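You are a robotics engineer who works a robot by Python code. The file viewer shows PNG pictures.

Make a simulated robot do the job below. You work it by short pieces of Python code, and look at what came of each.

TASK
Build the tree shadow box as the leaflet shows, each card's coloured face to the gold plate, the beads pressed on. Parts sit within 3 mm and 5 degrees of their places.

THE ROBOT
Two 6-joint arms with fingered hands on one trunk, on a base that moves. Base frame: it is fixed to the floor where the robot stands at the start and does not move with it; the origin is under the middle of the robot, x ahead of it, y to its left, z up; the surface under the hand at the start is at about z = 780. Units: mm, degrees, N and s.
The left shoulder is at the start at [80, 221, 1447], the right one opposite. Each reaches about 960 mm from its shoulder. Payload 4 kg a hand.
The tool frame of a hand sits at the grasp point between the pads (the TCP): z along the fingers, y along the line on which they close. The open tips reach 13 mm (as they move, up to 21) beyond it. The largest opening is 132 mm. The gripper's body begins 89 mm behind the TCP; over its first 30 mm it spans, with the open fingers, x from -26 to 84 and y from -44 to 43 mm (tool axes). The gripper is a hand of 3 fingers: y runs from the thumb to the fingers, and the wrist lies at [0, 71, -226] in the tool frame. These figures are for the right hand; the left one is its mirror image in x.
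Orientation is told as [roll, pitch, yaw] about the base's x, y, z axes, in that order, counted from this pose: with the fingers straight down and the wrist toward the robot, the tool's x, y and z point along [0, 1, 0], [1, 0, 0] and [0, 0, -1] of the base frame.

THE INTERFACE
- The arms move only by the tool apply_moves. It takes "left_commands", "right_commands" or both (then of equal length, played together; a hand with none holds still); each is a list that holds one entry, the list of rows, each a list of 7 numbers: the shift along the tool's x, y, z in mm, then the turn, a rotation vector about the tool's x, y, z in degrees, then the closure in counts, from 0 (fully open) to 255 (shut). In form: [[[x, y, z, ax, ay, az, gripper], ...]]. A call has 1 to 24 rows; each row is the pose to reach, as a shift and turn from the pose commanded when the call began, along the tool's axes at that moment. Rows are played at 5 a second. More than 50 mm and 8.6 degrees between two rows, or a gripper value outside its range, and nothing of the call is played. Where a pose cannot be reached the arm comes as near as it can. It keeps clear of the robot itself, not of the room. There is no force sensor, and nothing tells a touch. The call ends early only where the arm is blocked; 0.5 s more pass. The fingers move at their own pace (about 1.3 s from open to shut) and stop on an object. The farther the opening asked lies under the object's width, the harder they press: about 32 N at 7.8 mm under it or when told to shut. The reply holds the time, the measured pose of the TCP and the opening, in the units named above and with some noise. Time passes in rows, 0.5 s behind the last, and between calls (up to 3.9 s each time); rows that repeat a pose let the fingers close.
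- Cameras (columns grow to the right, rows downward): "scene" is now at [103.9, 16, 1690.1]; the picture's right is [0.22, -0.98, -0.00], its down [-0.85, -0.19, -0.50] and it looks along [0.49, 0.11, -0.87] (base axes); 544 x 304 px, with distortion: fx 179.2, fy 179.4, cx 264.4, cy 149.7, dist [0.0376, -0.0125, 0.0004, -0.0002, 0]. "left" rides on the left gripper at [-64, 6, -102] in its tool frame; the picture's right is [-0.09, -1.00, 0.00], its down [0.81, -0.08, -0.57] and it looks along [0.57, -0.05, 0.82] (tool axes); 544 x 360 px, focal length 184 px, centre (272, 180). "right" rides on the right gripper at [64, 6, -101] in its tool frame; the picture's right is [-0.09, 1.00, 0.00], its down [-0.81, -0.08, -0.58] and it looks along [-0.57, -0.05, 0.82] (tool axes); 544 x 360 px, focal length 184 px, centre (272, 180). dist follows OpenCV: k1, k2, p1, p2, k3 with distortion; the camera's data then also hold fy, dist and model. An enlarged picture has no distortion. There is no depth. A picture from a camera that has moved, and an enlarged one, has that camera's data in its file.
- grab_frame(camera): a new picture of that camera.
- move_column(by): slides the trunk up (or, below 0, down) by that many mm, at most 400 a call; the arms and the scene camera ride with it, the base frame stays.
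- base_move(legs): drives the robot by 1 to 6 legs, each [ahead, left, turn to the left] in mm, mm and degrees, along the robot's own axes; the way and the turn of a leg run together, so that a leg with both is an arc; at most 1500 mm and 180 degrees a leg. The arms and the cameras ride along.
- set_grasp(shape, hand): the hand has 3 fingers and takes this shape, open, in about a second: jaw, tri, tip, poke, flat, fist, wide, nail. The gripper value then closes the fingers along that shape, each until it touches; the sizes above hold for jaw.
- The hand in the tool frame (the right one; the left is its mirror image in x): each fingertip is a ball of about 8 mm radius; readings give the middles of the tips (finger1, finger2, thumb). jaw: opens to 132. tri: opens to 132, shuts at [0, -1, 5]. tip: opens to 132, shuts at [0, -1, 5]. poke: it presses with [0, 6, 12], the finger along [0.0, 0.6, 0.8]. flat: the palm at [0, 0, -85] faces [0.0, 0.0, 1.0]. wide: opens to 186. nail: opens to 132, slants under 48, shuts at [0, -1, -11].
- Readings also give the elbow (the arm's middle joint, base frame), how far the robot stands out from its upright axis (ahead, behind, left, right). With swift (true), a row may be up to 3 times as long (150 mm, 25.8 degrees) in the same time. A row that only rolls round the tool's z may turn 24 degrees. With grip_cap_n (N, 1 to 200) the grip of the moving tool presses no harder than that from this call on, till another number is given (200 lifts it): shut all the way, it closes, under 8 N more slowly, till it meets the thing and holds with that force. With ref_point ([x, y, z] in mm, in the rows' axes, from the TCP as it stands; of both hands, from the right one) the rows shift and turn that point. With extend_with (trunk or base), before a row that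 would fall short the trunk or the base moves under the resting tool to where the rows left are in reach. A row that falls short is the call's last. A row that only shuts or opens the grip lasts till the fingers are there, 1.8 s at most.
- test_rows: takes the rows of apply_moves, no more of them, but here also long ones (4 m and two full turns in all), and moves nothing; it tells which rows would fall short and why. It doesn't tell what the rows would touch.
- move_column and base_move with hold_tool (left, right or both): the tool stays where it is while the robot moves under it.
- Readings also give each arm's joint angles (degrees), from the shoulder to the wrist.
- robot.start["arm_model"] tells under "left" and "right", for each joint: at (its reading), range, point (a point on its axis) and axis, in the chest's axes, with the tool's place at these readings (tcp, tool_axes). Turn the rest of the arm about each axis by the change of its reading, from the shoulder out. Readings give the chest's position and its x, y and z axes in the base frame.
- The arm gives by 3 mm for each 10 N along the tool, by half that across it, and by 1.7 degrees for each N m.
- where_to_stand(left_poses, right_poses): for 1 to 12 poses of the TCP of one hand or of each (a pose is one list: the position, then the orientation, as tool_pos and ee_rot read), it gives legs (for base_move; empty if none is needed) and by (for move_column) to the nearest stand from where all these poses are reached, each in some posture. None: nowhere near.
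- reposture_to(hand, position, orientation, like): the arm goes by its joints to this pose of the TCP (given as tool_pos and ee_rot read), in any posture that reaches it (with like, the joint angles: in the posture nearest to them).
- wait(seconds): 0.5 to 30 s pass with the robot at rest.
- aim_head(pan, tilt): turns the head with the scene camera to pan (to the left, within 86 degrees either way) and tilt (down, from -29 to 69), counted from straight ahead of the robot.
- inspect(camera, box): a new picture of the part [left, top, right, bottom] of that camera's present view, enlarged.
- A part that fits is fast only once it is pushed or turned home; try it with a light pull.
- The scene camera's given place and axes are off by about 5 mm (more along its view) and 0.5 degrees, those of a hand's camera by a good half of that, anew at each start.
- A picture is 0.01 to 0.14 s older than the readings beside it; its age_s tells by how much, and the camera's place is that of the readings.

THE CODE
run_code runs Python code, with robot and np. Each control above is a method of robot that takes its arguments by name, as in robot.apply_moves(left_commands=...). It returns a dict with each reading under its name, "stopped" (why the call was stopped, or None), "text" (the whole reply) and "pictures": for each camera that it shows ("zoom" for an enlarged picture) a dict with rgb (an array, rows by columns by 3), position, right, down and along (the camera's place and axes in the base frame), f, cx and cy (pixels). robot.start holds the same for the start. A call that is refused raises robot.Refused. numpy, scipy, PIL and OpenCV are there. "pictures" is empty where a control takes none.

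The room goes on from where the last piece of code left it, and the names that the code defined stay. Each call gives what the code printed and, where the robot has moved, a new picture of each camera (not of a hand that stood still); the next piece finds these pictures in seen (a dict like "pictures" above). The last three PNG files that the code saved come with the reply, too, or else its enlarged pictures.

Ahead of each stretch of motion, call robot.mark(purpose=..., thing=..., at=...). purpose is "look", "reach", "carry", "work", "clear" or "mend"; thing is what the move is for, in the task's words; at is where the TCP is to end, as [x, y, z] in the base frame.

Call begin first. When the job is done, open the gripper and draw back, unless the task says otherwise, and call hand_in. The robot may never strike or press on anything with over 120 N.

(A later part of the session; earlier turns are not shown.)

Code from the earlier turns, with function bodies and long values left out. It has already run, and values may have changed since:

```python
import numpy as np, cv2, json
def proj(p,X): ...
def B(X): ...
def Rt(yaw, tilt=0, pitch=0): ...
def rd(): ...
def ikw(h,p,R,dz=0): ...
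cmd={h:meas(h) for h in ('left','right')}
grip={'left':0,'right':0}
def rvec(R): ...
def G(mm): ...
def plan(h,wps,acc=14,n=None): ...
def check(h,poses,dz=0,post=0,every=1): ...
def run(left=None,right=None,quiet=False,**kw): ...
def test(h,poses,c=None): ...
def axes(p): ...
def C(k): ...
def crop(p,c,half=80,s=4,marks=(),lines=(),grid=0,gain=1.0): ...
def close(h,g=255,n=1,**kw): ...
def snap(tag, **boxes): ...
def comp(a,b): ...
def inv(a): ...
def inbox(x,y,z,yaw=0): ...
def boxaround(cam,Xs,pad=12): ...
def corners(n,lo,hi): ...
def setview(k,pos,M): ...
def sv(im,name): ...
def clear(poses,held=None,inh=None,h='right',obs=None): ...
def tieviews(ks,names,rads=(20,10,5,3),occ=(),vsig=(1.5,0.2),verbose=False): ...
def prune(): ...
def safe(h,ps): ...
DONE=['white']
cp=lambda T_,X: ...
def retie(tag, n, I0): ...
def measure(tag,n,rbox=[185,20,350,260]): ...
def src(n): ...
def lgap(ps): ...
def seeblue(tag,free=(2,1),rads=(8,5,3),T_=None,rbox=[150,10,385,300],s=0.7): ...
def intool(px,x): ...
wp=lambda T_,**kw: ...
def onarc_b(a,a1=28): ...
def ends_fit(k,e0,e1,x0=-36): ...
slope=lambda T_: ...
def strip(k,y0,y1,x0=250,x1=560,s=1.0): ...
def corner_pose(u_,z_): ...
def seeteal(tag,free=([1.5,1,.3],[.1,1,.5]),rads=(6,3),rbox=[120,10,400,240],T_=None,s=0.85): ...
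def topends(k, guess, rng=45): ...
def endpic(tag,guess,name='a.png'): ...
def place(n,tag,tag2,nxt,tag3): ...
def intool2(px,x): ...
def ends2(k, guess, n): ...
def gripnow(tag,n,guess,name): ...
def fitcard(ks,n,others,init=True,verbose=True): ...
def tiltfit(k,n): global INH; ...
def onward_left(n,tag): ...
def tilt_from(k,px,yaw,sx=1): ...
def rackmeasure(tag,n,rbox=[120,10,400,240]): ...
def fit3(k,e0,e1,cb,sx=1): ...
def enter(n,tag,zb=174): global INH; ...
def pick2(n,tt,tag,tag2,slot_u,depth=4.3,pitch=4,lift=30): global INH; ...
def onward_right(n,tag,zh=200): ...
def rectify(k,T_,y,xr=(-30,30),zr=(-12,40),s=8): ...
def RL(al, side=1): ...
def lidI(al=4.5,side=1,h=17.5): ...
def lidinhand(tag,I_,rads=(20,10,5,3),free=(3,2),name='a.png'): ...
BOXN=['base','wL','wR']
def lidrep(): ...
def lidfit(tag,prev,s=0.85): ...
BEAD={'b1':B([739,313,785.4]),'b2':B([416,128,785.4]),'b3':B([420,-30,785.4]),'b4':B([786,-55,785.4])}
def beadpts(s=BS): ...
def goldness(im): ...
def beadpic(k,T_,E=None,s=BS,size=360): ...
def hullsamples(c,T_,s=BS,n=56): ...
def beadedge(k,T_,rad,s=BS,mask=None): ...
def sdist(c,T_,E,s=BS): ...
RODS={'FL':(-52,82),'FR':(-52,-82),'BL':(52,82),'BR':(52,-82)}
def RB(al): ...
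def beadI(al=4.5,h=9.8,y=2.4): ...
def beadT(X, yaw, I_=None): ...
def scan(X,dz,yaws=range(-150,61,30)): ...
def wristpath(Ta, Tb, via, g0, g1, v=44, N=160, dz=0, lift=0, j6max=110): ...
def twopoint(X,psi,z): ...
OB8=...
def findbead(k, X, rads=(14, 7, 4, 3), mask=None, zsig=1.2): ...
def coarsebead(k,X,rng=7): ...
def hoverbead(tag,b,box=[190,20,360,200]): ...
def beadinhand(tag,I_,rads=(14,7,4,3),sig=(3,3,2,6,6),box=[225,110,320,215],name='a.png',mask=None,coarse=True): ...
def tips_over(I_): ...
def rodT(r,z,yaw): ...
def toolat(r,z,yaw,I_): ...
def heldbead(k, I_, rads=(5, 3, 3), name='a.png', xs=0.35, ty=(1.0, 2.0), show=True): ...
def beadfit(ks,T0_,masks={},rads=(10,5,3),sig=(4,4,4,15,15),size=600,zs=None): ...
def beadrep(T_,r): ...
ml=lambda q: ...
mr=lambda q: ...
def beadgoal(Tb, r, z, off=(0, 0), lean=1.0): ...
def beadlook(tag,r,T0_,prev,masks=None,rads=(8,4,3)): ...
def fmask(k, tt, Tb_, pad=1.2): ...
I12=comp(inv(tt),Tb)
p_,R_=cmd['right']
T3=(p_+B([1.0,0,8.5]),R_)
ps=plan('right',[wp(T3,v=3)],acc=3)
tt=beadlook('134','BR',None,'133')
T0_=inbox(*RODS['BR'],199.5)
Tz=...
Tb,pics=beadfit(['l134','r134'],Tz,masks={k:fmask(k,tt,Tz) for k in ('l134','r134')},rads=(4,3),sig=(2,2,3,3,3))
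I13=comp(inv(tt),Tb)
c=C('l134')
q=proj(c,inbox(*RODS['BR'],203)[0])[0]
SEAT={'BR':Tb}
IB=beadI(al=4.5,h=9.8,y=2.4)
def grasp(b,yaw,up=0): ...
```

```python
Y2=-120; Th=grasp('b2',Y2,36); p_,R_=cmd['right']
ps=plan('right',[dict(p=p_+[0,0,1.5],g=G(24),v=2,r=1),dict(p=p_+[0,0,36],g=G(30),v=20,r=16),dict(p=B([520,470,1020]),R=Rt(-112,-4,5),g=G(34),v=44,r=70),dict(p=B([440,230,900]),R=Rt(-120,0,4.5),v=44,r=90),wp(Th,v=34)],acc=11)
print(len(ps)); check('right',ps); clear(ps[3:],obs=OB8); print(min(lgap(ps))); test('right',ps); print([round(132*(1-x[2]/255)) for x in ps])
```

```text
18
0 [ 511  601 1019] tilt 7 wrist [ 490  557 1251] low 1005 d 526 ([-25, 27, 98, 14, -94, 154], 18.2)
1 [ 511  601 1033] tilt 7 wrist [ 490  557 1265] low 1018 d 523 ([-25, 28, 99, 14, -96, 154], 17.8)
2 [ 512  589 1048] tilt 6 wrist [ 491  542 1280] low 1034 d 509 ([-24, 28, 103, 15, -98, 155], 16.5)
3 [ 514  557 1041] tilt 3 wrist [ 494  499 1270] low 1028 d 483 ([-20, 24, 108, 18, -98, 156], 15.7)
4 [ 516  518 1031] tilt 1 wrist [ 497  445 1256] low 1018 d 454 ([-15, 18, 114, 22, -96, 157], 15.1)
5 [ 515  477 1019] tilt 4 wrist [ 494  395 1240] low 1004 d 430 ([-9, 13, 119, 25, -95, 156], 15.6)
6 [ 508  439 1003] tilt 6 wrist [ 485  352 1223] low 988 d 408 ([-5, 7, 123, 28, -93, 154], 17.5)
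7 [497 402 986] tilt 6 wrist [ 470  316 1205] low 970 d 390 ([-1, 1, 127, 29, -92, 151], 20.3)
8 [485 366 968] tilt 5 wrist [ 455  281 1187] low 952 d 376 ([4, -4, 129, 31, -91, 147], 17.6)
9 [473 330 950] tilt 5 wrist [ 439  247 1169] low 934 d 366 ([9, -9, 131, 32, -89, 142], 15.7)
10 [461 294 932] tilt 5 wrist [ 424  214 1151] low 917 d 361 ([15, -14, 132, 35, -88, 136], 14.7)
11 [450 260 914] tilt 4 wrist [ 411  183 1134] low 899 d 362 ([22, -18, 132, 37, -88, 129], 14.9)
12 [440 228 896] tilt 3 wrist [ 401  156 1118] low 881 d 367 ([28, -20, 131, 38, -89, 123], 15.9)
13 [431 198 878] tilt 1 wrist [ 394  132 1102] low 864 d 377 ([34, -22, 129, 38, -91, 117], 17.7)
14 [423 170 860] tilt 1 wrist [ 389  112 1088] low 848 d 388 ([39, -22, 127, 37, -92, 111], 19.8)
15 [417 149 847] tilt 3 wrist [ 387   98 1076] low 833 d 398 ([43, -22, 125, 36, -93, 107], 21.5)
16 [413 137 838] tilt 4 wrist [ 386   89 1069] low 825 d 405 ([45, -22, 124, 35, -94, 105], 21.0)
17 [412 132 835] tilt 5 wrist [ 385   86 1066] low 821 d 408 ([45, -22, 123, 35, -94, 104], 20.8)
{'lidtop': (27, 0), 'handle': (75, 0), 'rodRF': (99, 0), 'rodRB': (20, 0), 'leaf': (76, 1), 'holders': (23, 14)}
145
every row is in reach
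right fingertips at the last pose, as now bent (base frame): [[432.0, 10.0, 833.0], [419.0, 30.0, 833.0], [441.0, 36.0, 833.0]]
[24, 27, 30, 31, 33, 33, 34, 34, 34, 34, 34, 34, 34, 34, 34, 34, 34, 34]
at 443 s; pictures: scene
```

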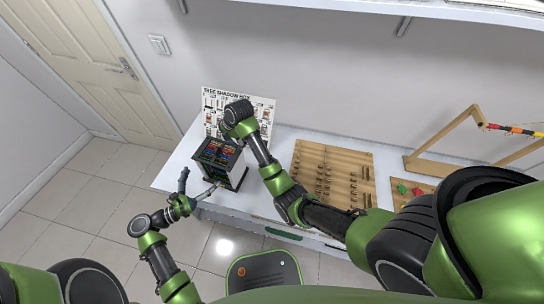

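```python
robot.mark(purpose='clear',thing='bead',at=[float(x) for x in p_+[0,0,36]])
close('right',G(26),grip_cap_n=8,quiet=True)
ps=plan('right',[dict(p=p_+[0,0,38],g=G(30),v=20,r=16),dict(p=B([520,470,1020]),R=Rt(-112,-4,5),g=G(34),v=44,r=70),dict(p=B([432,230,900]),R=Rt(-120,0,4.5),v=44,r=90),wp(Th,v=34)],acc=11)
print(len(ps),rd()['right_opening']); check('right',ps[:4]); clear(ps[2:],obs=OB8); safe('right',ps)
robot.mark(purpose='reach',thing='bead',at=[float(x) for x in grasp('b2',Y2)[0]])
run(right=ps)
k,tt,pic=hoverbead('135','b2')
snap('135',left=boxaround('left',corners('base',(-75,-100,0),(75,100,245)))); c=C('l134'); setview('l135',c['position'],axes(c)); tieviews(['l135'],BOXN+['lid'],occ=DONE,rads=(5,3),vsig=(1.8,0.15))
c=C('l135'); q=proj(c,inbox(*RODS['BR'],206)[0])[0]
Tz,pics=beadfit(['l135'],SEAT['BR'],rads=(4,3),sig=(.3,1,3,5,5),size=500); beadrep(Tz,'BR')
sv(np.vstack([np.hstack([pic,pics[0]]),cv2.resize(crop(c,q,(100,50),5,grid=20,gain=1.6),(1000,500))]),'a.png')
```

```text
18 25.9
0 [ 511  601 1021] tilt 7 wrist [ 490  557 1253] low 1006 d 526 ([-25, 27, 99, 14, -95, 154], 18.2)
1 [ 511  601 1036] tilt 7 wrist [ 490  557 1268] low 1022 d 522 ([-25, 29, 99, 14, -97, 154], 17.7)
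2 [ 512  588 1050] tilt 6 wrist [ 491  539 1281] low 1036 d 507 ([-24, 28, 103, 15, -99, 155], 16.3)
3 [ 514  555 1042] tilt 2 wrist [ 495  496 1270] low 1029 d 481 ([-20, 24, 109, 18, -98, 156], 15.6)
{'lidtop': (28, 1), 'handle': (58, 0), 'rodRF': (87, 0), 'rodRB': (22, 1), 'leaf': (77, 2), 'holders': (23, 15)}
right uv [413.67 134.4  837.8 ] err [1.9  2.02 2.3 ] rot err [-0.35  0.2  -0.3 ] open 33.2 q [ 44.5 -21.8 123.5  34.7 -93.6 105.1]
t 449.4 chest z 1399.4 stopped None
seen at [411.63 132.13 784.64] n 56 med 0.29 tool [412.44 132.27 838.56] off [ 0.67 -0.11  3.07]
{'l135': (56, np.float64(0.28))} sd [0.31 0.13 0.08 0.34 0.37]
BR bead bottom vs rod (box axes) [  0.69  -0.07 199.25] lean x,y [-1.    0.28]
at 449 s; pictures: scene, right, a.png
```

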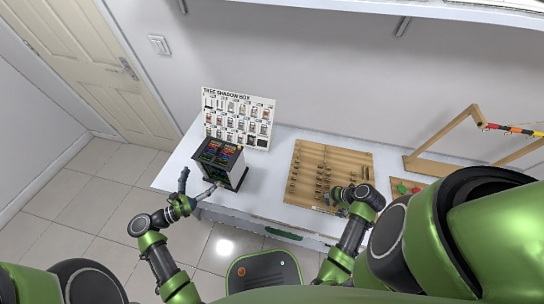

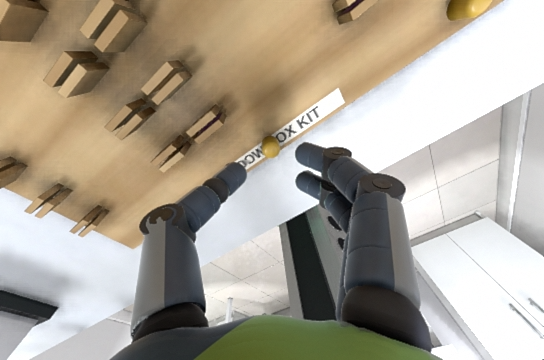

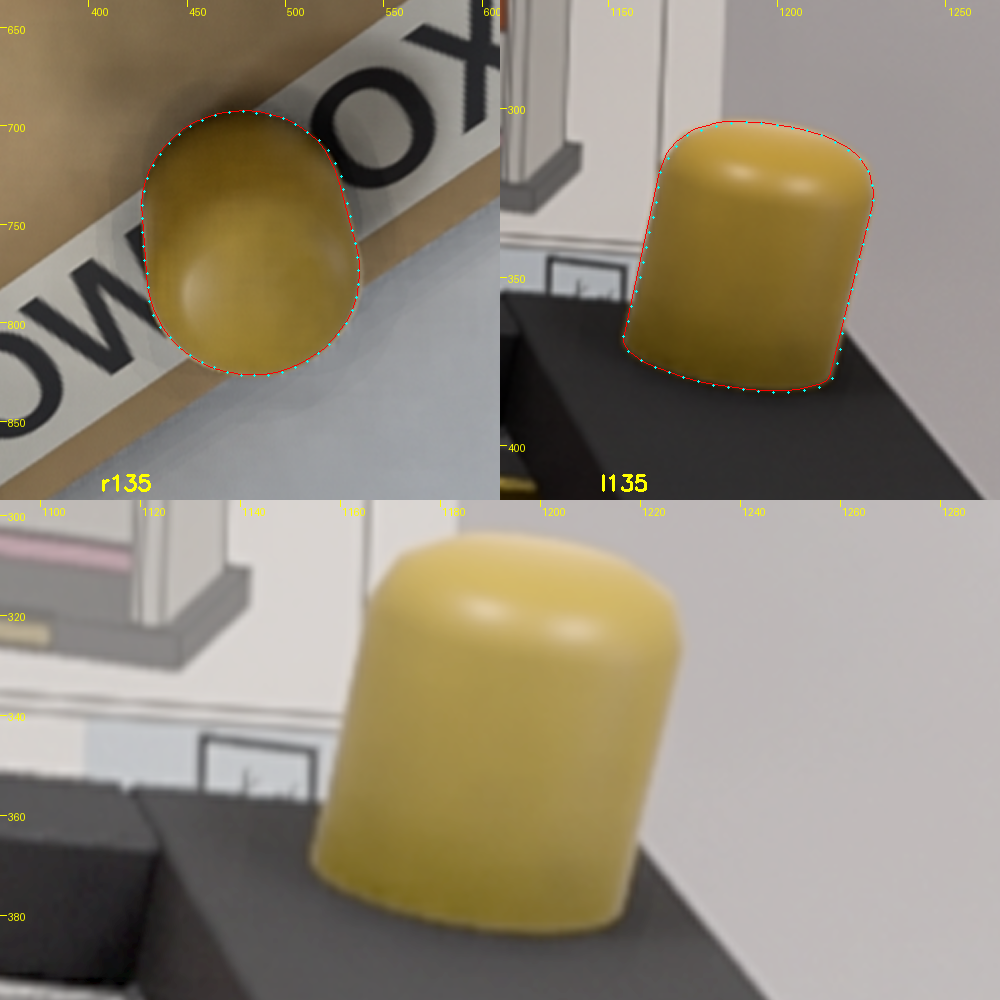

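```python
def down(b,yaw,tt,g=26):
    Tg=grasp(b,yaw); p_,R_=cmd['right']; Tg=(Tg[0]-(tt[0]-p_),Tg[1])
    ps=plan('right',[wp(Tg,v=14,g=G(g))],acc=7); safe('right',ps); run(right=ps)
down('b2',Y2,tt)
I5=beadinhand('136',IB,sig=(3,3,2,2,2))
```

```text
right uv [412.53 134.83 801.2 ] err [1.43 2.34 4.77] rot err [-0.19 -0.12 -0.38] open 25.2 q [ 44.3 -22.2 117.7  34.8 -88.3 101.7]
t 450.9 chest z 1399.5 stopped None
136 bead mid in hand [2.16 3.97 5.27] tilt [ 4.22 -2.97] n 56 med 0.39
at 451 s; pictures: scene, right, a.png
```

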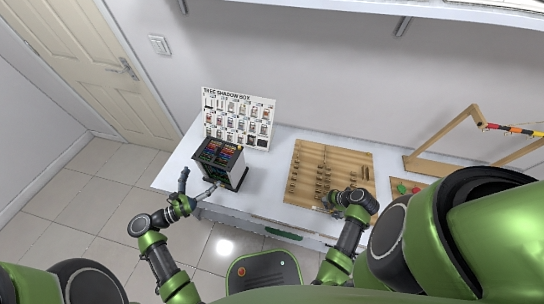

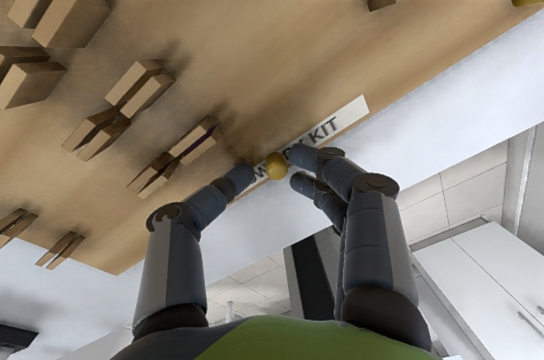

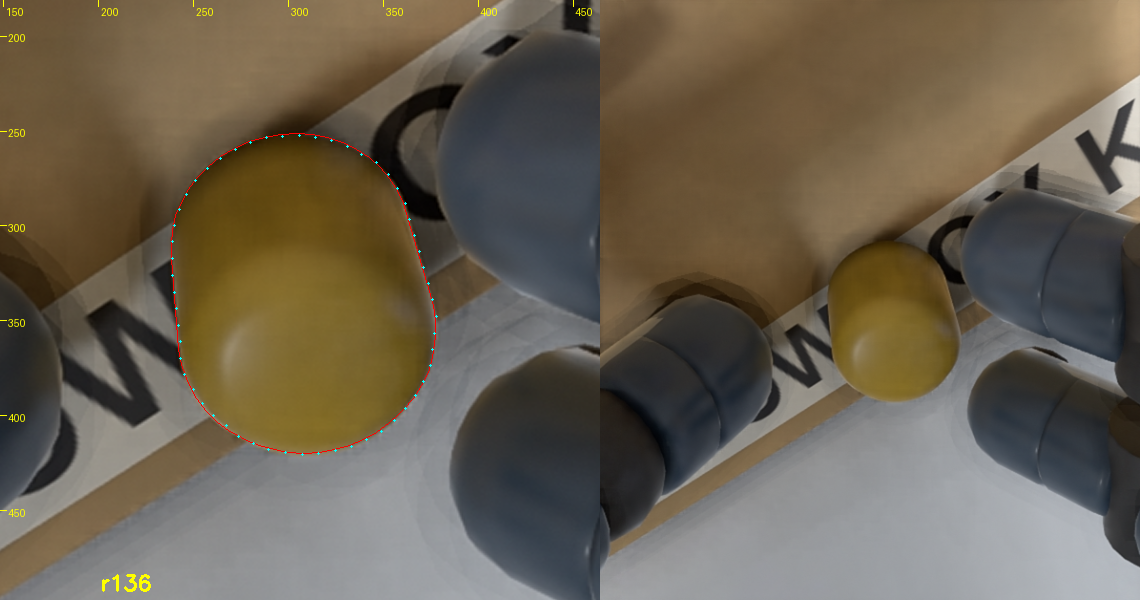

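```python
p_,R_=cmd['right']; Tg=(p_+R_@np.array([2.2,1.4,0])+[0,0,1.6],R_)
run(right=[(Tg[0],Tg[1],grip['right']),(Tg[0],Tg[1],255)],grip_cap_n=8)
print(rd()['right_fingertips'])
prune(); snap('137',right=[225,110,320,215]); I6,pa=heldbead('r137',beadI(4.5,9.8,3.0),rads=(10,6,3,3),ty=(0,2)); print(tips_over(I6))
```

```text
right uv [413.32 133.38 800.6 ] err [1.   3.2  2.46] rot err [-0.17  0.1  -0.5 ] open 6.4 q [ 44.7 -22.  117.5  34.7 -88.7 101.5]
t 452.6 chest z 1399.3 stopped None
[[11.9, 10.1, 4.9], [-12.7, 10.4, 5.0], [0.2, -11.4, 3.6]]
r137 mid [-0.61  2.98  5.67] tilt [5.68 0.85] n 28 med 0.6
[3.1 3.4 2.4]
at 453 s; pictures: scene, right, a.png
```

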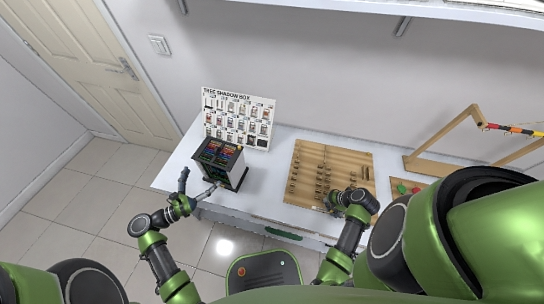

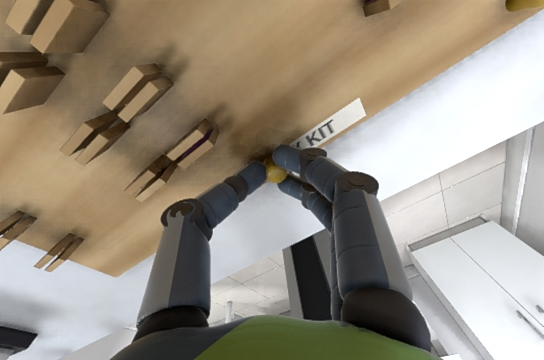

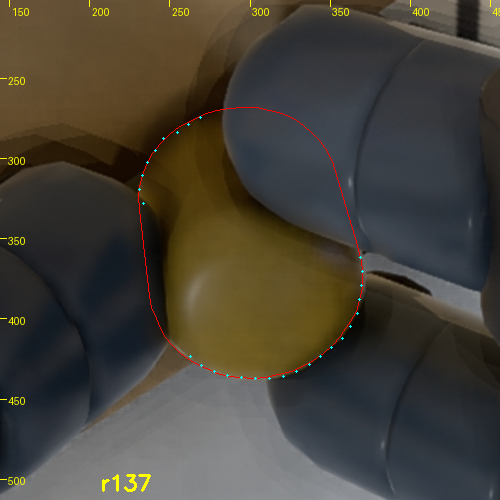

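```python
Ib=I6; INH=Ib; Th=toolat('FR',226,-97,Ib); Tp=cmd['right']
ps=plan('right',[dict(p=Tp[0]+[0,0,14],v=9,r=8),dict(p=Tp[0]+B([8,40,110]),R=Rt(-118,0,4.5),v=40,r=70),dict(p=B([440,500,1050]),R=Rt(-102,0,5),v=44,r=80),wp(Th,v=30)],acc=10)
print(len(ps)); check('right',ps); clear(ps[2:],obs=OB8); print(lgap(ps), lgap([(*toolat('FR',196,-97,Ib),G(30))])); test('right',ps)
```

```text
19
0 [412 130 803] tilt 5 wrist [ 386   84 1034] low 790 d 435 ([45, -22, 118, 35, -90, 101], 25.4)
1 [413 132 815] tilt 4 wrist [ 385   85 1046] low 802 d 425 ([45, -22, 120, 35, -91, 102], 23.9)
2 [414 140 835] tilt 2 wrist [ 384   86 1063] low 822 d 410 ([45, -22, 123, 37, -93, 104], 21.7)
3 [417 151 863] tilt 0 wrist [ 382   88 1089] low 850 d 388 ([45, -22, 127, 40, -96, 107], 19.0)
4 [419 172 895] tilt 3 wrist [ 381   99 1117] low 882 d 362 ([42, -22, 132, 43, -98, 111], 15.0)
5 [422 203 921] tilt 4 wrist [ 383  124 1141] low 907 d 342 ([36, -21, 136, 43, -98, 117], 11.2)
6 [425 241 939] tilt 5 wrist [ 388  160 1158] low 925 d 329 ([27, -20, 138, 41, -96, 125], 9.0)
7 [427 280 955] tilt 5 wrist [ 393  198 1175] low 942 d 322 ([17, -18, 139, 38, -94, 132], 7.7)
8 [429 319 972] tilt 5 wrist [ 398  235 1191] low 958 d 320 ([9, -14, 140, 35, -94, 139], 7.3)
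9 [432 358 989] tilt 5 wrist [ 403  273 1208] low 975 d 324 ([1, -10, 139, 32, -95, 145], 8.0)
10 [ 434  396 1005] tilt 5 wrist [ 408  311 1225] low 992 d 332 ([-5, -5, 137, 29, -96, 150], 9.5)
11 [ 436  435 1022] tilt 5 wrist [ 413  348 1241] low 1008 d 346 ([-11, 1, 135, 27, -97, 154], 12.0)
12 [ 436  473 1035] tilt 4 wrist [ 416  388 1255] low 1021 d 365 ([-16, 6, 132, 25, -99, 156], 15.4)
13 [ 433  509 1042] tilt 3 wrist [ 417  428 1264] low 1028 d 388 ([-21, 11, 127, 22, -99, 158], 13.5)
14 [ 428  541 1045] tilt 1 wrist [ 416  469 1270] low 1032 d 413 ([-25, 15, 122, 20, -100, 160], 12.0)
15 [ 421  571 1044] tilt 2 wrist [ 413  508 1273] low 1032 d 440 ([-29, 19, 117, 17, -101, 161], 10.9)
16 [ 415  594 1043] tilt 4 wrist [ 410  539 1273] low 1030 d 463 ([-32, 21, 112, 16, -101, 162], 10.2)
17 [ 412  607 1042] tilt 5 wrist [ 409  557 1273] low 1029 d 477 ([-33, 23, 109, 15, -101, 162], 9.9)
18 [ 410  612 1041] tilt 6 wrist [ 408  564 1273] low 1028 d 482 ([-34, 24, 108, 15, -101, 162], 9.8)
{'lidtop': (26, 15), 'handle': (46, 16), 'rodRF': (18, 15), 'rodRB': (77, 14), 'holders': (26, 0)}
[437, 435, 427, 418, 399, 366, 328, 291, 255, 221, 191, 165, 143, 123, 98, 76, 60, 53, 50] [48]
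every row is in reach
right fingertips at the last pose, as now bent (base frame): [[562.0, 479.0, 1038.0], [539.0, 487.0, 1038.0], [558.0, 503.0, 1037.0]]
at 453 s; pictures: scene
```

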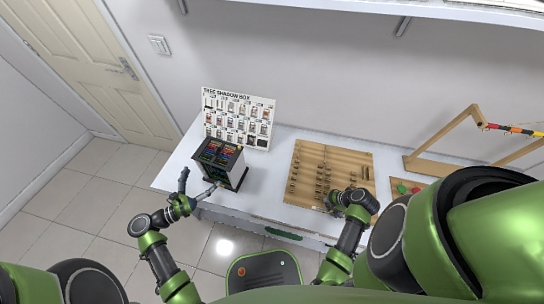

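```python
ps=plan('right',[dict(p=Tp[0]+[0,0,14],v=9,r=8),dict(p=Tp[0]+B([25,50,110]),R=Rt(-118,0,4.5),v=40,r=70),dict(p=B([465,480,1048]),R=Rt(-102,0,5),v=44,r=90),wp(Th,v=30)],acc=10)
print(len(ps)); check('right',ps,every=4); clear(ps[2:],obs=OB8); print(min(lgap(ps))); safe('right',ps)
robot.mark(purpose='carry',thing='bead',at=[float(x) for x in toolat('FR',199,-97,Ib)[0]])
run(right=ps); print(rd()['right_fingertips'])
def measure(tag,r,prev,I_,rads=(12,8,4,3),sig=(2,2,2,5,5),T0_=None):
    tt=beadlook(tag,r,None,prev); ks=['l'+tag,'r'+tag]; T0_=T0_ or comp(tt,I_)
    Tb,pics=beadfit(ks,T0_,masks={k:fmask(k,tt,T0_) for k in ks},rads=rads,sig=sig); beadrep(Tb,r)
    I2=comp(inv(tt),Tb); print('in hand',cp(I2,(0,0,9.8)),rvec(I2[1]@RB(0).T)[:2],tips_over(I2))
    row=[]
    for k in ks:
        c=C(k); X=inbox(*RODS[r],208)[0]; q=proj(c,X)[0]; h=int(c['f']*26/((X-c['position'])@c['along'])); row.append(cv2.resize(crop(c,np.round(q),(h,h*2//3),300/h,grid=20,gain=1.6,marks=[(q,'cyan')]),(600,400)))
    sv(np.vstack([np.hstack(pics),np.hstack(row)]),'a.png'); return tt,Tb,I2
tt,Tb,I9=measure('138','FR','135',Ib)
```

```text
19
0 [412 130 803] tilt 5 wrist [ 386   84 1034] low 790 d 435 ([45, -22, 118, 35, -90, 101], 25.4)
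4 [433 179 894] tilt 3 wrist [ 395  106 1116] low 881 d 371 ([40, -20, 130, 42, -97, 113], 16.6)
8 [451 326 976] tilt 5 wrist [ 420  242 1196] low 962 d 336 ([9, -10, 137, 35, -95, 139], 10.2)
12 [ 455  479 1037] tilt 3 wrist [ 437  397 1259] low 1024 d 383 ([-15, 9, 128, 26, -100, 155], 15.3)
16 [ 418  594 1042] tilt 4 wrist [ 413  540 1273] low 1030 d 465 ([-31, 22, 112, 16, -101, 161], 10.6)
18 [ 410  612 1041] tilt 6 wrist [ 408  564 1273] low 1028 d 482 ([-34, 24, 108, 15, -101, 162], 9.8)
{'lidtop': (26, 15), 'handle': (46, 15), 'rodRF': (18, 15), 'rodRB': (72, 13), 'leaf': (141, 10), 'holders': (23, 0)}
50
right uv [ 413.84  616.28 1041.6 ] err [3.4  4.08 0.33] rot err [-0.1   0.16 -0.66] open 5.9 q [ -33.5   24.1  108.1   14.3 -100.2  162.5]
t 457.7 chest z 1398.9 stopped None
[[11.9, 10.1, 4.9], [-12.7, 10.4, 5.0], [-0.1, -11.3, 3.6]]
r138/wL n=9 in=6 med=0.73 | r138/lid n=58 in=53 med=0.21
r138 [0.95 0.93 0.74 0.05 0.08 0.17]
true tool off [0.99 3.26 1.54] left cam moved [-0.07  0.81 -0.28]
{'l138': (28, np.float64(0.12)), 'r138': (22, np.float64(0.27))} sd [0.02 0.02 0.01 0.19 0.19]
FR bead bottom vs rod (box axes) [  0.66   3.04 226.97] lean x,y [-0.92 -0.74]
in hand [-0.66  3.36  6.29] [6.52 1.7 ] [3.6 4.2 2.8]
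at 458 s; pictures: scene, right, a.png
```

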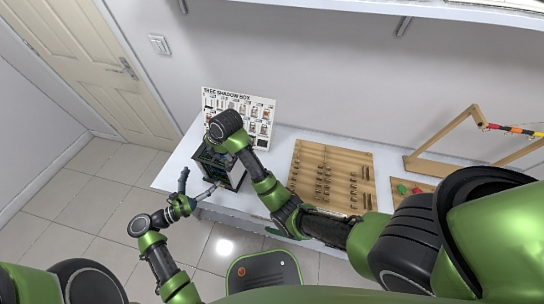

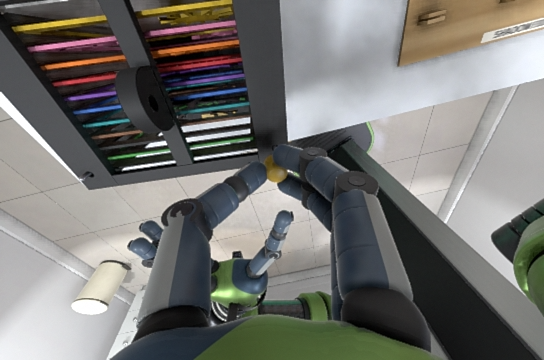

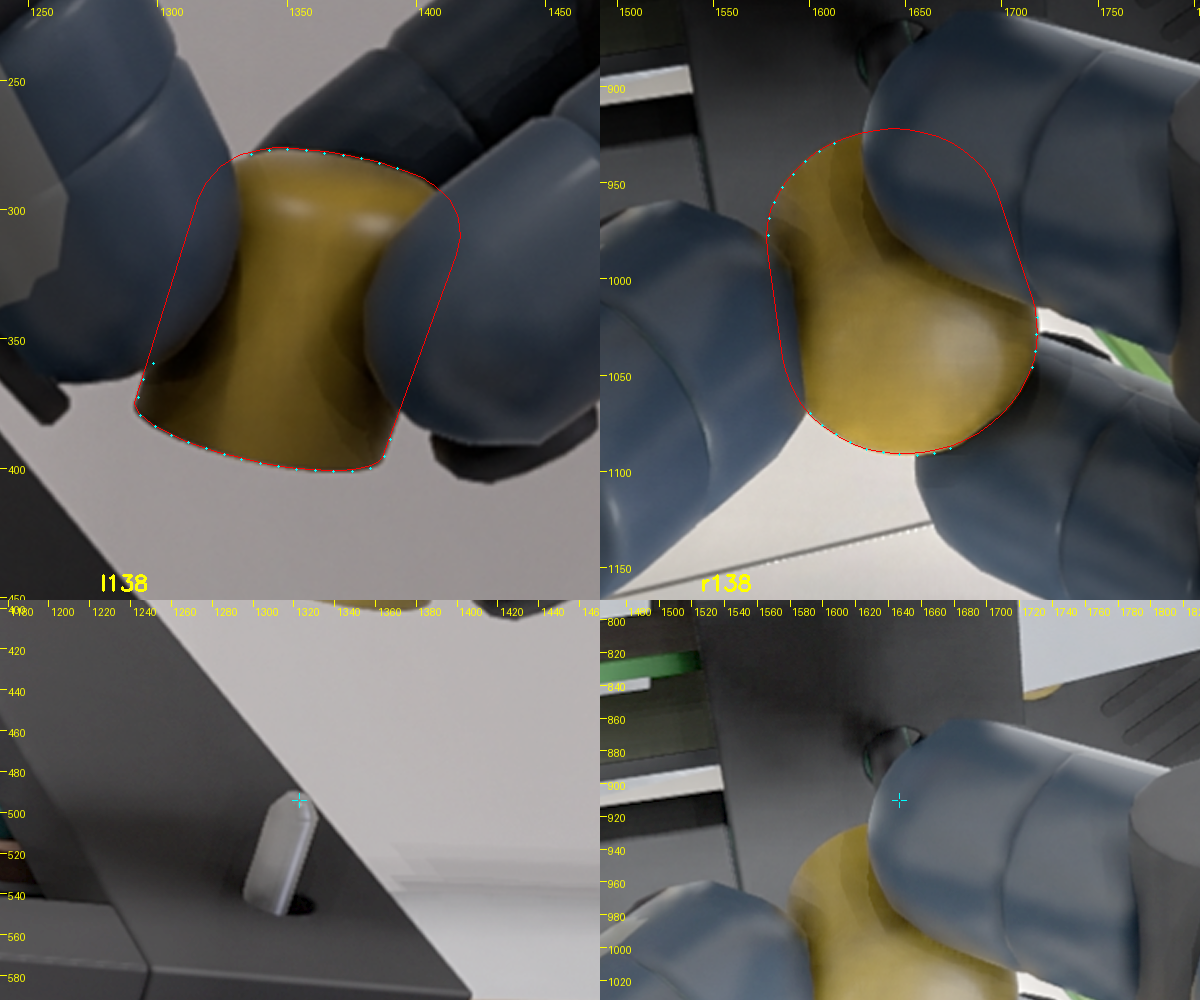

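```python
Tg=beadgoal(Tb,'FR',211.5,off=(-0.2,0.0),lean=0.8)
ps=plan('right',[wp(Tg,v=9)],acc=6); print(len(ps)); safe('right',ps)
run(right=ps); print(rd()['right_fingertips'])
tt,Tb,I10=measure('139','FR','138',I9,rads=(8,4,3))
```

```text
4
right uv [ 414.96  612.33 1026.2 ] err [5.53 2.93 0.4 ] rot err [-0.23 -0.07 -0.21] open 5.9 q [-33.1  23.  106.8  15.  -99.  161.8]
t 459.1 chest z 1398.9 stopped None
[[11.9, 10.1, 4.9], [-12.7, 10.4, 5.0], [-0.1, -11.3, 3.6]]
r139/base n=8 in=5 med=0.11 | r139/wL n=9 in=7 med=0.22 | r139/lid n=49 in=38 med=0.26
r139 [ 1.61  1.25  0.29 -0.01 -0.04  0.07]
true tool off [2.25 2.9  0.86] left cam moved [ 0.01 -0.04 -0.02]
{'l139': (28, np.float64(0.24)), 'r139': (22, np.float64(0.45))} sd [0.02 0.02 0.02 0.25 0.27]
FR bead bottom vs rod (box axes) [  1.37  -0.2  211.  ] lean x,y [-0.67  0.3 ]
in hand [-0.47  3.25  6.14] [6.2  2.25] [3.3 4.2 2.7]
at 459 s; pictures: scene, right, a.png
```

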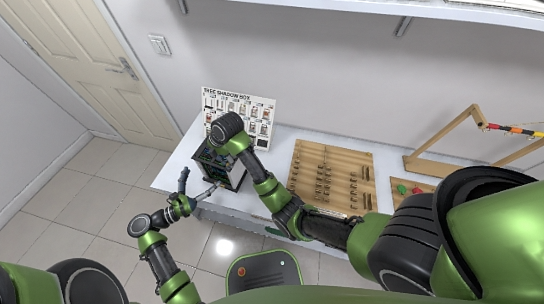

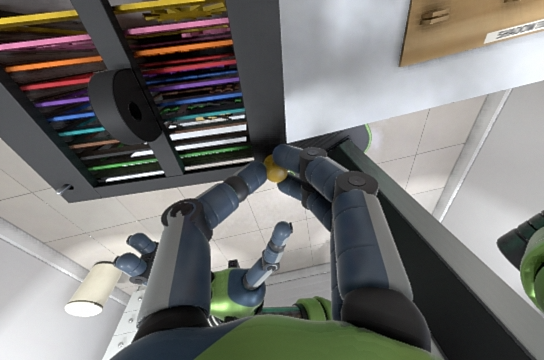

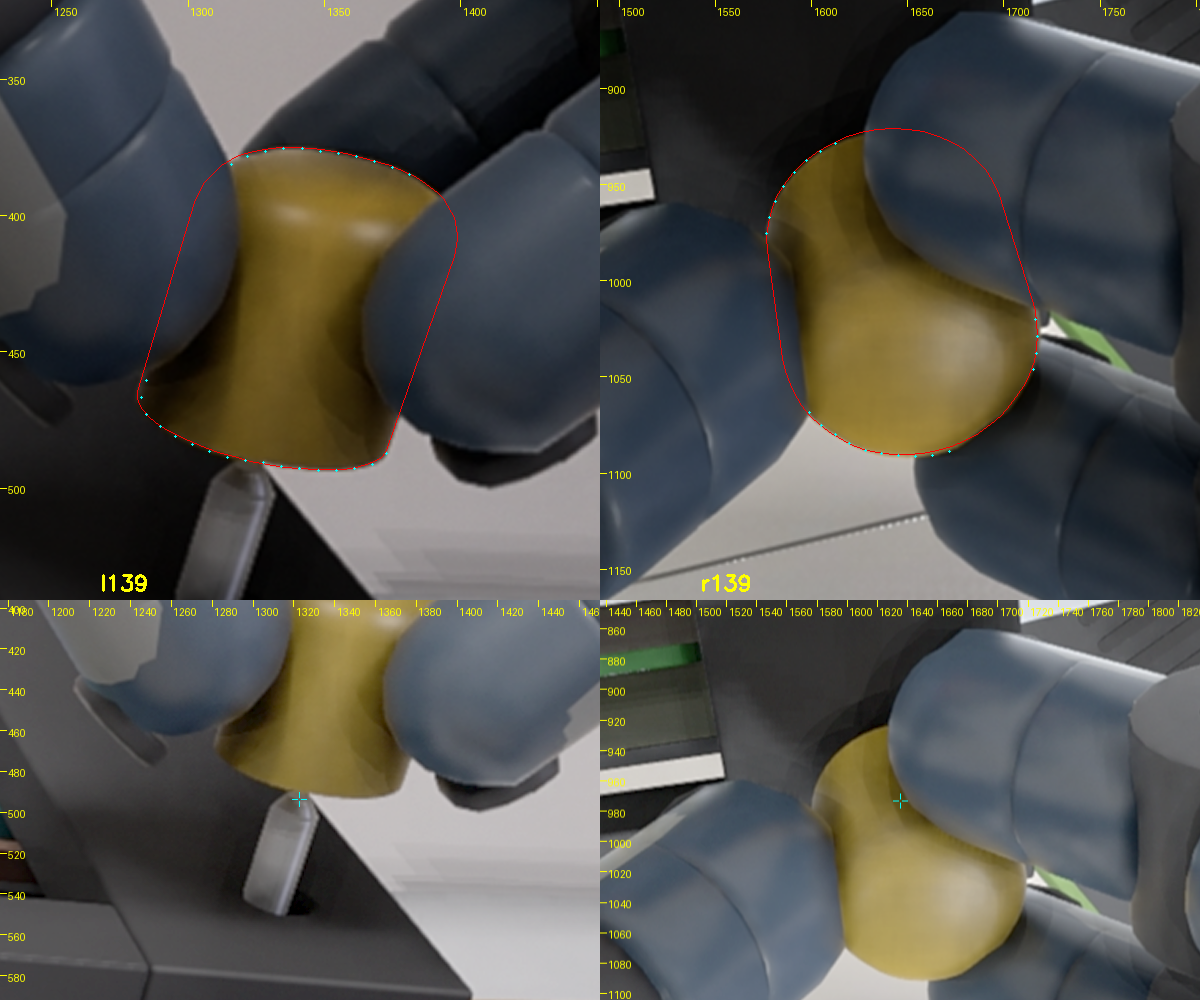

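```python
T1=beadgoal(Tb,'FR',210.2,off=(-0.3,0.35),lean=0.0); T2=beadgoal(Tb,'FR',203.5,off=(-0.3,0.35),lean=0.0)
ps=plan('right',[wp(T1,v=2,r=0.6),wp(T2,v=3)],acc=2.5); print(len(ps)); safe('right',ps)
run(right=ps); print(rd()['right_fingertips'])
tt,Tb,I11=measure('140','FR','139',I10,rads=(10,6,4,3))
```

```text
5
right uv [ 412.94  613.36 1018.5 ] err [5.1  3.22 0.21] rot err [-0.33 -0.05 -0.21] open 6.2 q [-33.3  22.3 106.6  14.8 -98.  161.6]
t 460.6 chest z 1398.9 stopped None
[[11.9, 10.1, 4.9], [-12.7, 10.4, 5.0], [-0.1, -11.3, 3.6]]
r140/base n=10 in=9 med=0.26 | r140/wL n=8 in=8 med=0.26 | r140/lid n=49 in=37 med=0.40
r140 [ 1.14  0.18  0.31 -0.03  0.05  0.04]
true tool off [2.51 2.33 1.52] left cam moved [ 0.21 -0.03  0.02]
{'l140': (28, np.float64(0.35)), 'r140': (22, np.float64(0.35))} sd [0.02 0.02 0.02 0.28 0.35]
FR bead bottom vs rod (box axes) [  0.6    0.01 204.12] lean x,y [-4.5  -1.62]
in hand [-0.55  3.37  6.23] [8.21 6.02] [2.8 5.3 2.3]
at 461 s; pictures: scene, right, a.png
```

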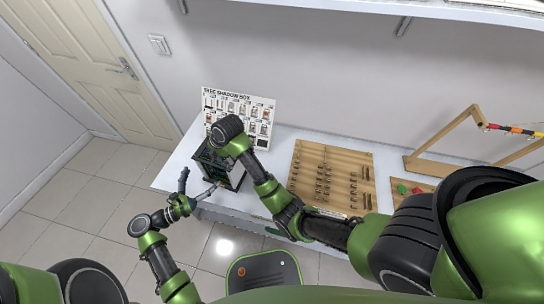

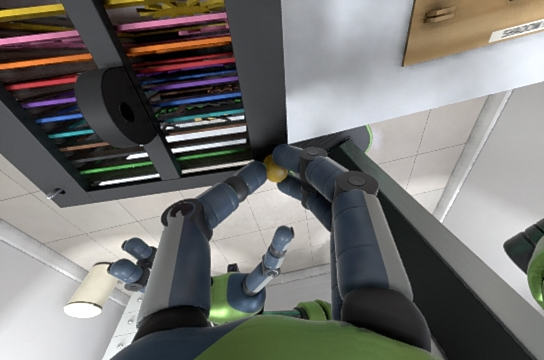

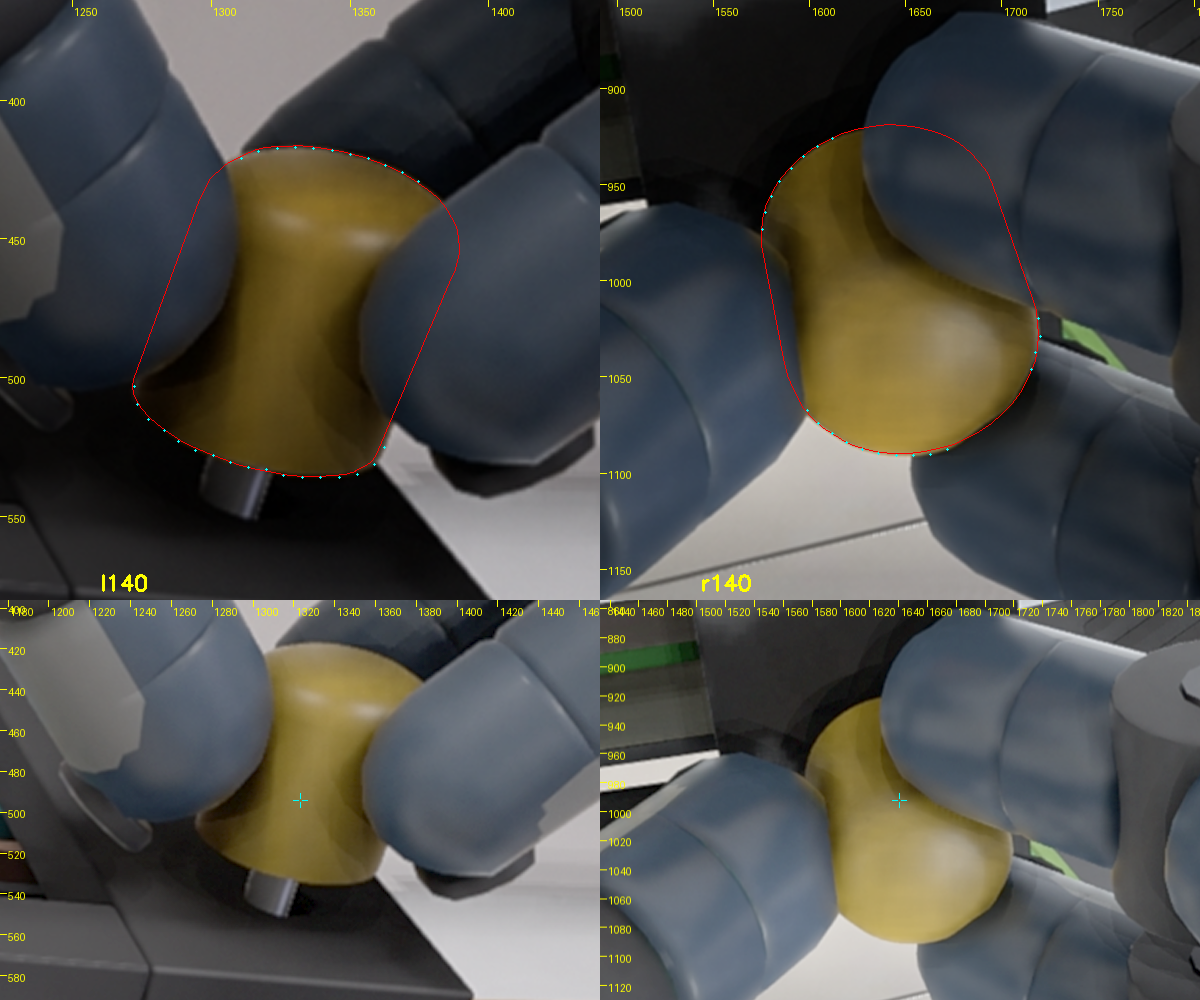

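```python
T1=beadgoal(Tb,'FR',201,off=(1.5,0.3),lean=0.0); T2=beadgoal(Tb,'FR',194.3,off=(1.0,0.3),lean=0.0)
robot.mark(purpose='work',thing='bead',at=[float(x) for x in T2[0]])
ps=plan('right',[wp(T1,v=2.5,r=1),wp(T2,v=3)],acc=3); print(len(ps)); safe('right',ps)
run(right=ps,grip_cap_n=14); print(rd()['right_fingertips'])
tt,Tb,I12=measure('141','FR','140',I11,rads=(10,6,4,3),T0_=inbox(-51.4,-82,199.4))
```

```text
5
right uv [ 413.66  614.58 1014.8 ] err [5.39 4.19 6.33] rot err [-0.05 -0.19 -0.2 ] open 5.3 q [-33.2  22.  106.   14.8 -96.9 161.3]
t 461.8 chest z 1398.8 stopped None
[[12.1, 8.7, 4.6], [-12.1, 9.9, 5.5], [-0.1, -9.5, 3.0]]
r141/base n=10 in=7 med=0.25 | r141/wL n=8 in=5 med=0.56 | r141/lid n=46 in=37 med=0.39
r141 [ 1.    0.77 -0.88 -0.09  0.03  0.07]
true tool off [2.68 2.86 5.94] left cam moved [-0.26 -0.51  0.35]
{'l141': (25, np.float64(0.15)), 'r141': (14, np.float64(0.32))} sd [0.03 0.03 0.02 0.33 0.34]
FR bead bottom vs rod (box axes) [  0.81   0.09 199.37] lean x,y [-2.85 -0.9 ]
in hand [-0.58  4.1   5.61] [7.22 4.35] [2.4 3.5 2.6]
at 462 s; pictures: scene, right, a.png
```

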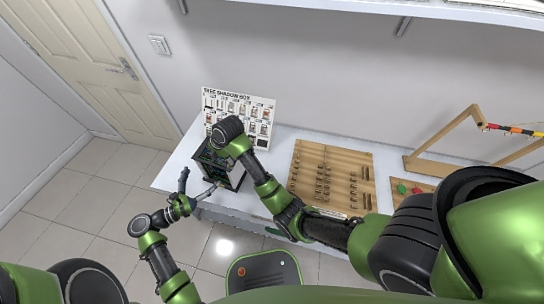

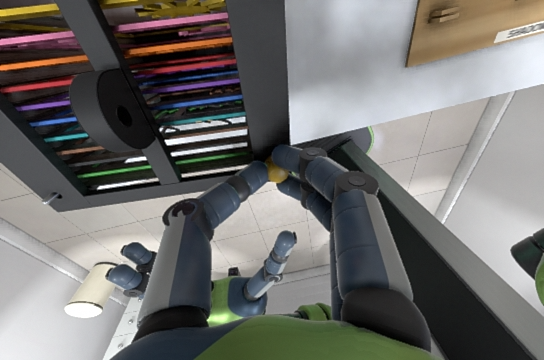

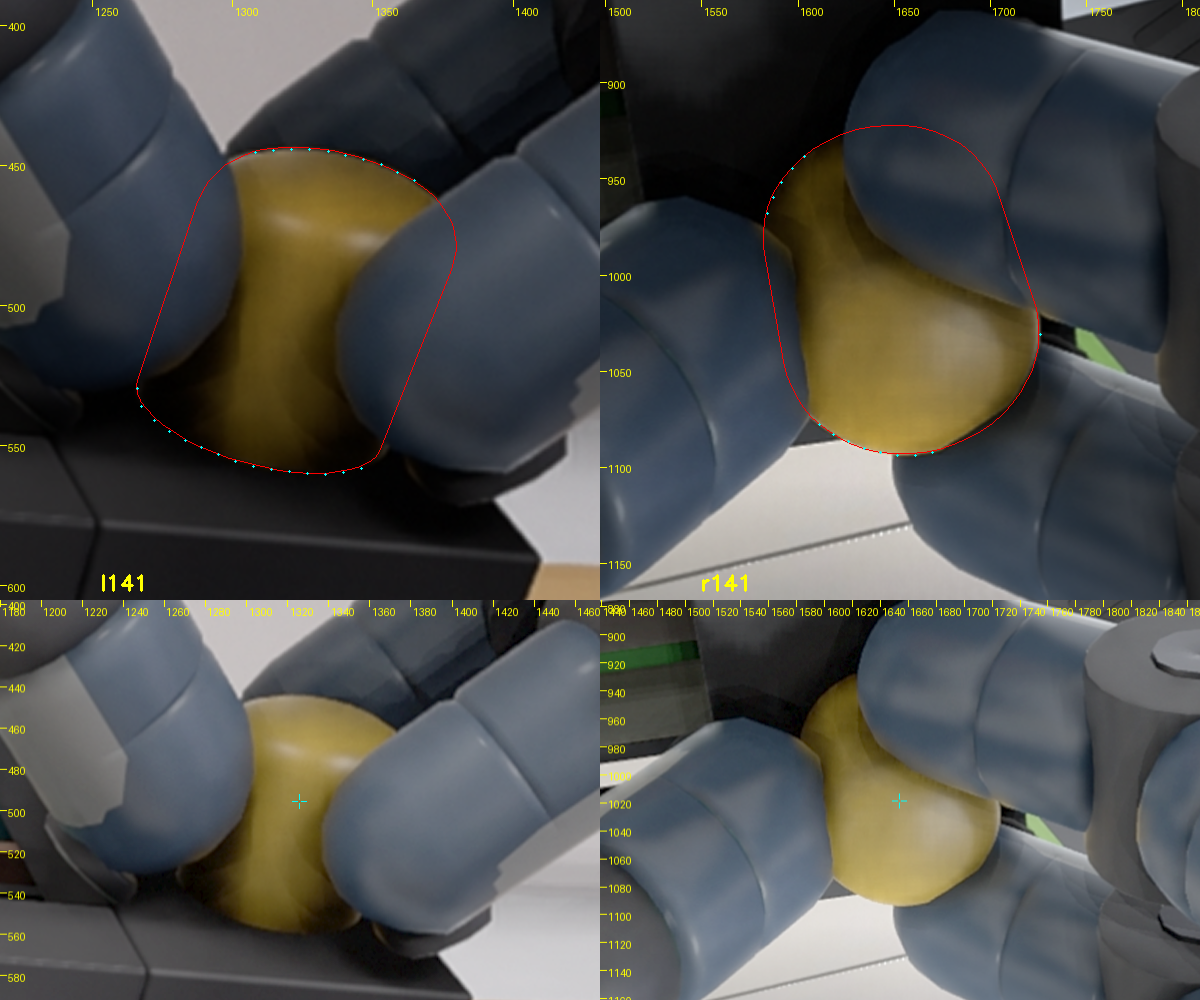

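```python
def pull(tag,r,prev,Tb,up):
    p_,R_=cmd['right']; T3=(p_+B([0.4,0,up]),R_)
    robot.mark(purpose='work',thing='bead',at=[float(x) for x in T3[0]])
    ps=plan('right',[wp(T3,v=3)],acc=3); run(right=ps,grip_cap_n=2); print(rd()['right_fingertips'])
    return measure(tag,r,prev,None,rads=(14,8,4,3),T0_=Tb)
tt,Tb,I13=pull('142','FR','141',Tb,8.0)
```

```text
right uv [ 413.09  612.78 1014.5 ] err [ 4.42  2.39 -1.97] rot err [-0.12  0.02 -0.22] open 6.3 q [-33.3  22.1 106.2  14.8 -97.5 161.5]
t 463.0 chest z 1398.3 stopped None
[[11.7, 9.7, 4.9], [-11.6, 10.3, 4.9], [-0.5, -12.3, 4.1]]
r142/base n=10 in=7 med=0.48 | r142/wL n=7 in=7 med=0.43 | r142/lid n=48 in=37 med=0.35
r142 [ 1.27  0.9  -0.54 -0.06  0.08  0.1 ]
true tool off [ 2.47  2.31 -0.44] left cam moved [ 0.61  0.18 -0.2 ]
{'l142': (29, np.float64(0.35)), 'r142': (16, np.float64(0.25))} sd [0.03 0.03 0.02 0.3  0.37]
FR bead bottom vs rod (box axes) [  0.87   0.17 199.36] lean x,y [-2.56 -0.9 ]
in hand [-0.69  3.27  7.2 ] [7.54 4.18] [4.  5.8 2.8]
at 463 s; pictures: scene, a.png
```

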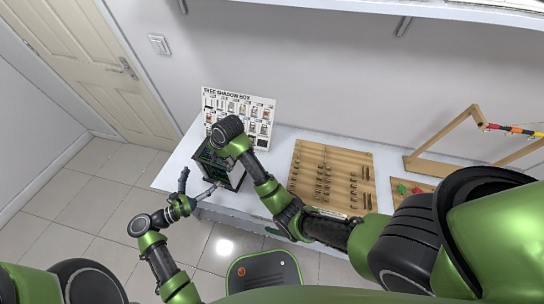

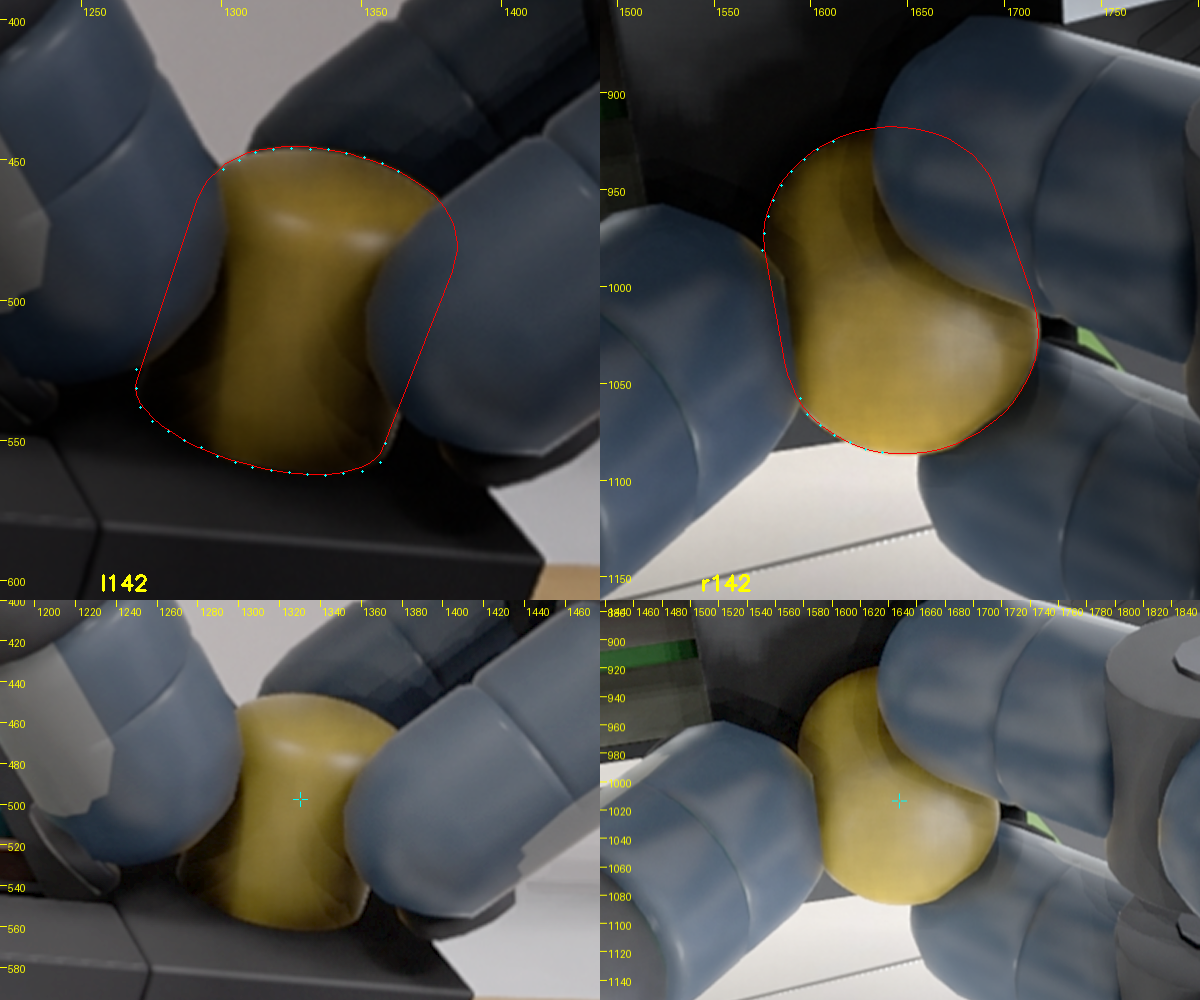

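```python
SEAT['FR']=Tb
Y3=-132; IB=beadI(al=5.0,h=9.8,y=2.8); IB=(IB[0]+[0,0,0.6],IB[1])
Th=grasp('b3',Y3,36); p_,R_=cmd['right']; g_=grip['right']; grip['right']=G(26)
ps=plan('right',[dict(p=p_+[0,0,40],g=G(30),v=20,r=16),dict(p=B([470,470,1025]),R=Rt(-108,0,5),g=G(34),v=44,r=70),dict(p=B([455,110,900]),R=Rt(-128,0,5),v=46,r=110),wp(Th,v=36)],acc=11); grip['right']=g_
print(len(ps)); check('right',ps); OB8['rails']=([461,-50,780],[696,-20,812]); clear(ps[2:],obs=OB8); print(min(lgap(ps))); test('right',ps)
```

```text
21
0 [ 409  610 1022] tilt 6 wrist [ 409  564 1254] low 1008 d 485 ([-34, 22, 108, 15, -99, 162], 9.9)
1 [ 409  610 1038] tilt 6 wrist [ 409  564 1270] low 1023 d 480 ([-34, 24, 109, 15, -101, 163], 9.3)
2 [ 414  599 1054] tilt 6 wrist [ 412  549 1285] low 1039 d 466 ([-32, 24, 112, 16, -103, 163], 8.8)
3 [ 427  569 1047] tilt 3 wrist [ 420  510 1276] low 1034 d 441 ([-29, 19, 117, 17, -102, 162], 9.8)
4 [ 444  530 1039] tilt 0 wrist [ 429  461 1264] low 1025 d 414 ([-23, 14, 122, 19, -100, 161], 11.5)
5 [ 457  491 1029] tilt 3 wrist [ 435  412 1251] low 1014 d 391 ([-17, 9, 127, 21, -97, 158], 13.7)
6 [ 466  449 1017] tilt 4 wrist [ 437  366 1237] low 1002 d 371 ([-11, 4, 130, 24, -95, 155], 16.5)
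7 [ 467  407 1003] tilt 5 wrist [ 434  322 1222] low 988 d 355 ([-5, -1, 133, 27, -94, 152], 13.7)
8 [466 364 988] tilt 5 wrist [ 429  281 1207] low 973 d 344 ([2, -6, 135, 29, -93, 148], 11.6)
9 [464 322 973] tilt 5 wrist [ 424  241 1192] low 958 d 337 ([9, -10, 137, 32, -92, 143], 10.4)
10 [462 279 959] tilt 5 wrist [ 419  200 1178] low 943 d 337 ([18, -14, 137, 35, -93, 137], 10.3)
11 [460 237 944] tilt 5 wrist [ 414  159 1163] low 929 d 342 ([27, -16, 136, 38, -94, 130], 11.2)
12 [458 194 929] tilt 5 wrist [ 409  119 1148] low 914 d 352 ([36, -17, 134, 41, -95, 124], 13.1)
13 [455 154 914] tilt 4 wrist [ 404   82 1134] low 899 d 366 ([45, -17, 131, 43, -98, 118], 15.7)
14 [450 116 899] tilt 3 wrist [ 399   49 1121] low 885 d 382 ([52, -16, 128, 43, -100, 112], 15.2)
15 [443  80 885] tilt 2 wrist [ 395   18 1108] low 871 d 399 ([58, -15, 125, 43, -102, 108], 13.2)
16 [436  46 870] tilt 0 wrist [ 390   -9 1096] low 857 d 417 ([63, -13, 122, 41, -103, 103], 11.8)
17 [428  15 856] tilt 2 wrist [ 386  -34 1084] low 843 d 434 ([67, -12, 118, 39, -104, 99], 10.8)
18 [421  -9 845] tilt 4 wrist [ 384  -51 1075] low 831 d 448 ([70, -10, 116, 38, -105, 96], 10.5)
19 [417 -23 838] tilt 5 wrist [ 382  -62 1069] low 824 d 456 ([71, -9, 114, 36, -105, 95], 10.4)
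20 [415 -28 836] tilt 5 wrist [ 381  -66 1067] low 822 d 459 ([72, -9, 113, 36, -105, 94], 10.5)
{'lidtop': (31, 1), 'handle': (52, 0), 'rodRF': (29, 1), 'rodRB': (65, 2), 'leaf': (135, 3), 'holders': (23, 16), 'rails': (25, 18)}
46
every row is in reach
right fingertips at the last pose, as now bent (base frame): [[394.0, -144.0, 835.0], [380.0, -124.0, 835.0], [406.0, -122.0, 834.0]]
at 463 s; pictures: scene
```

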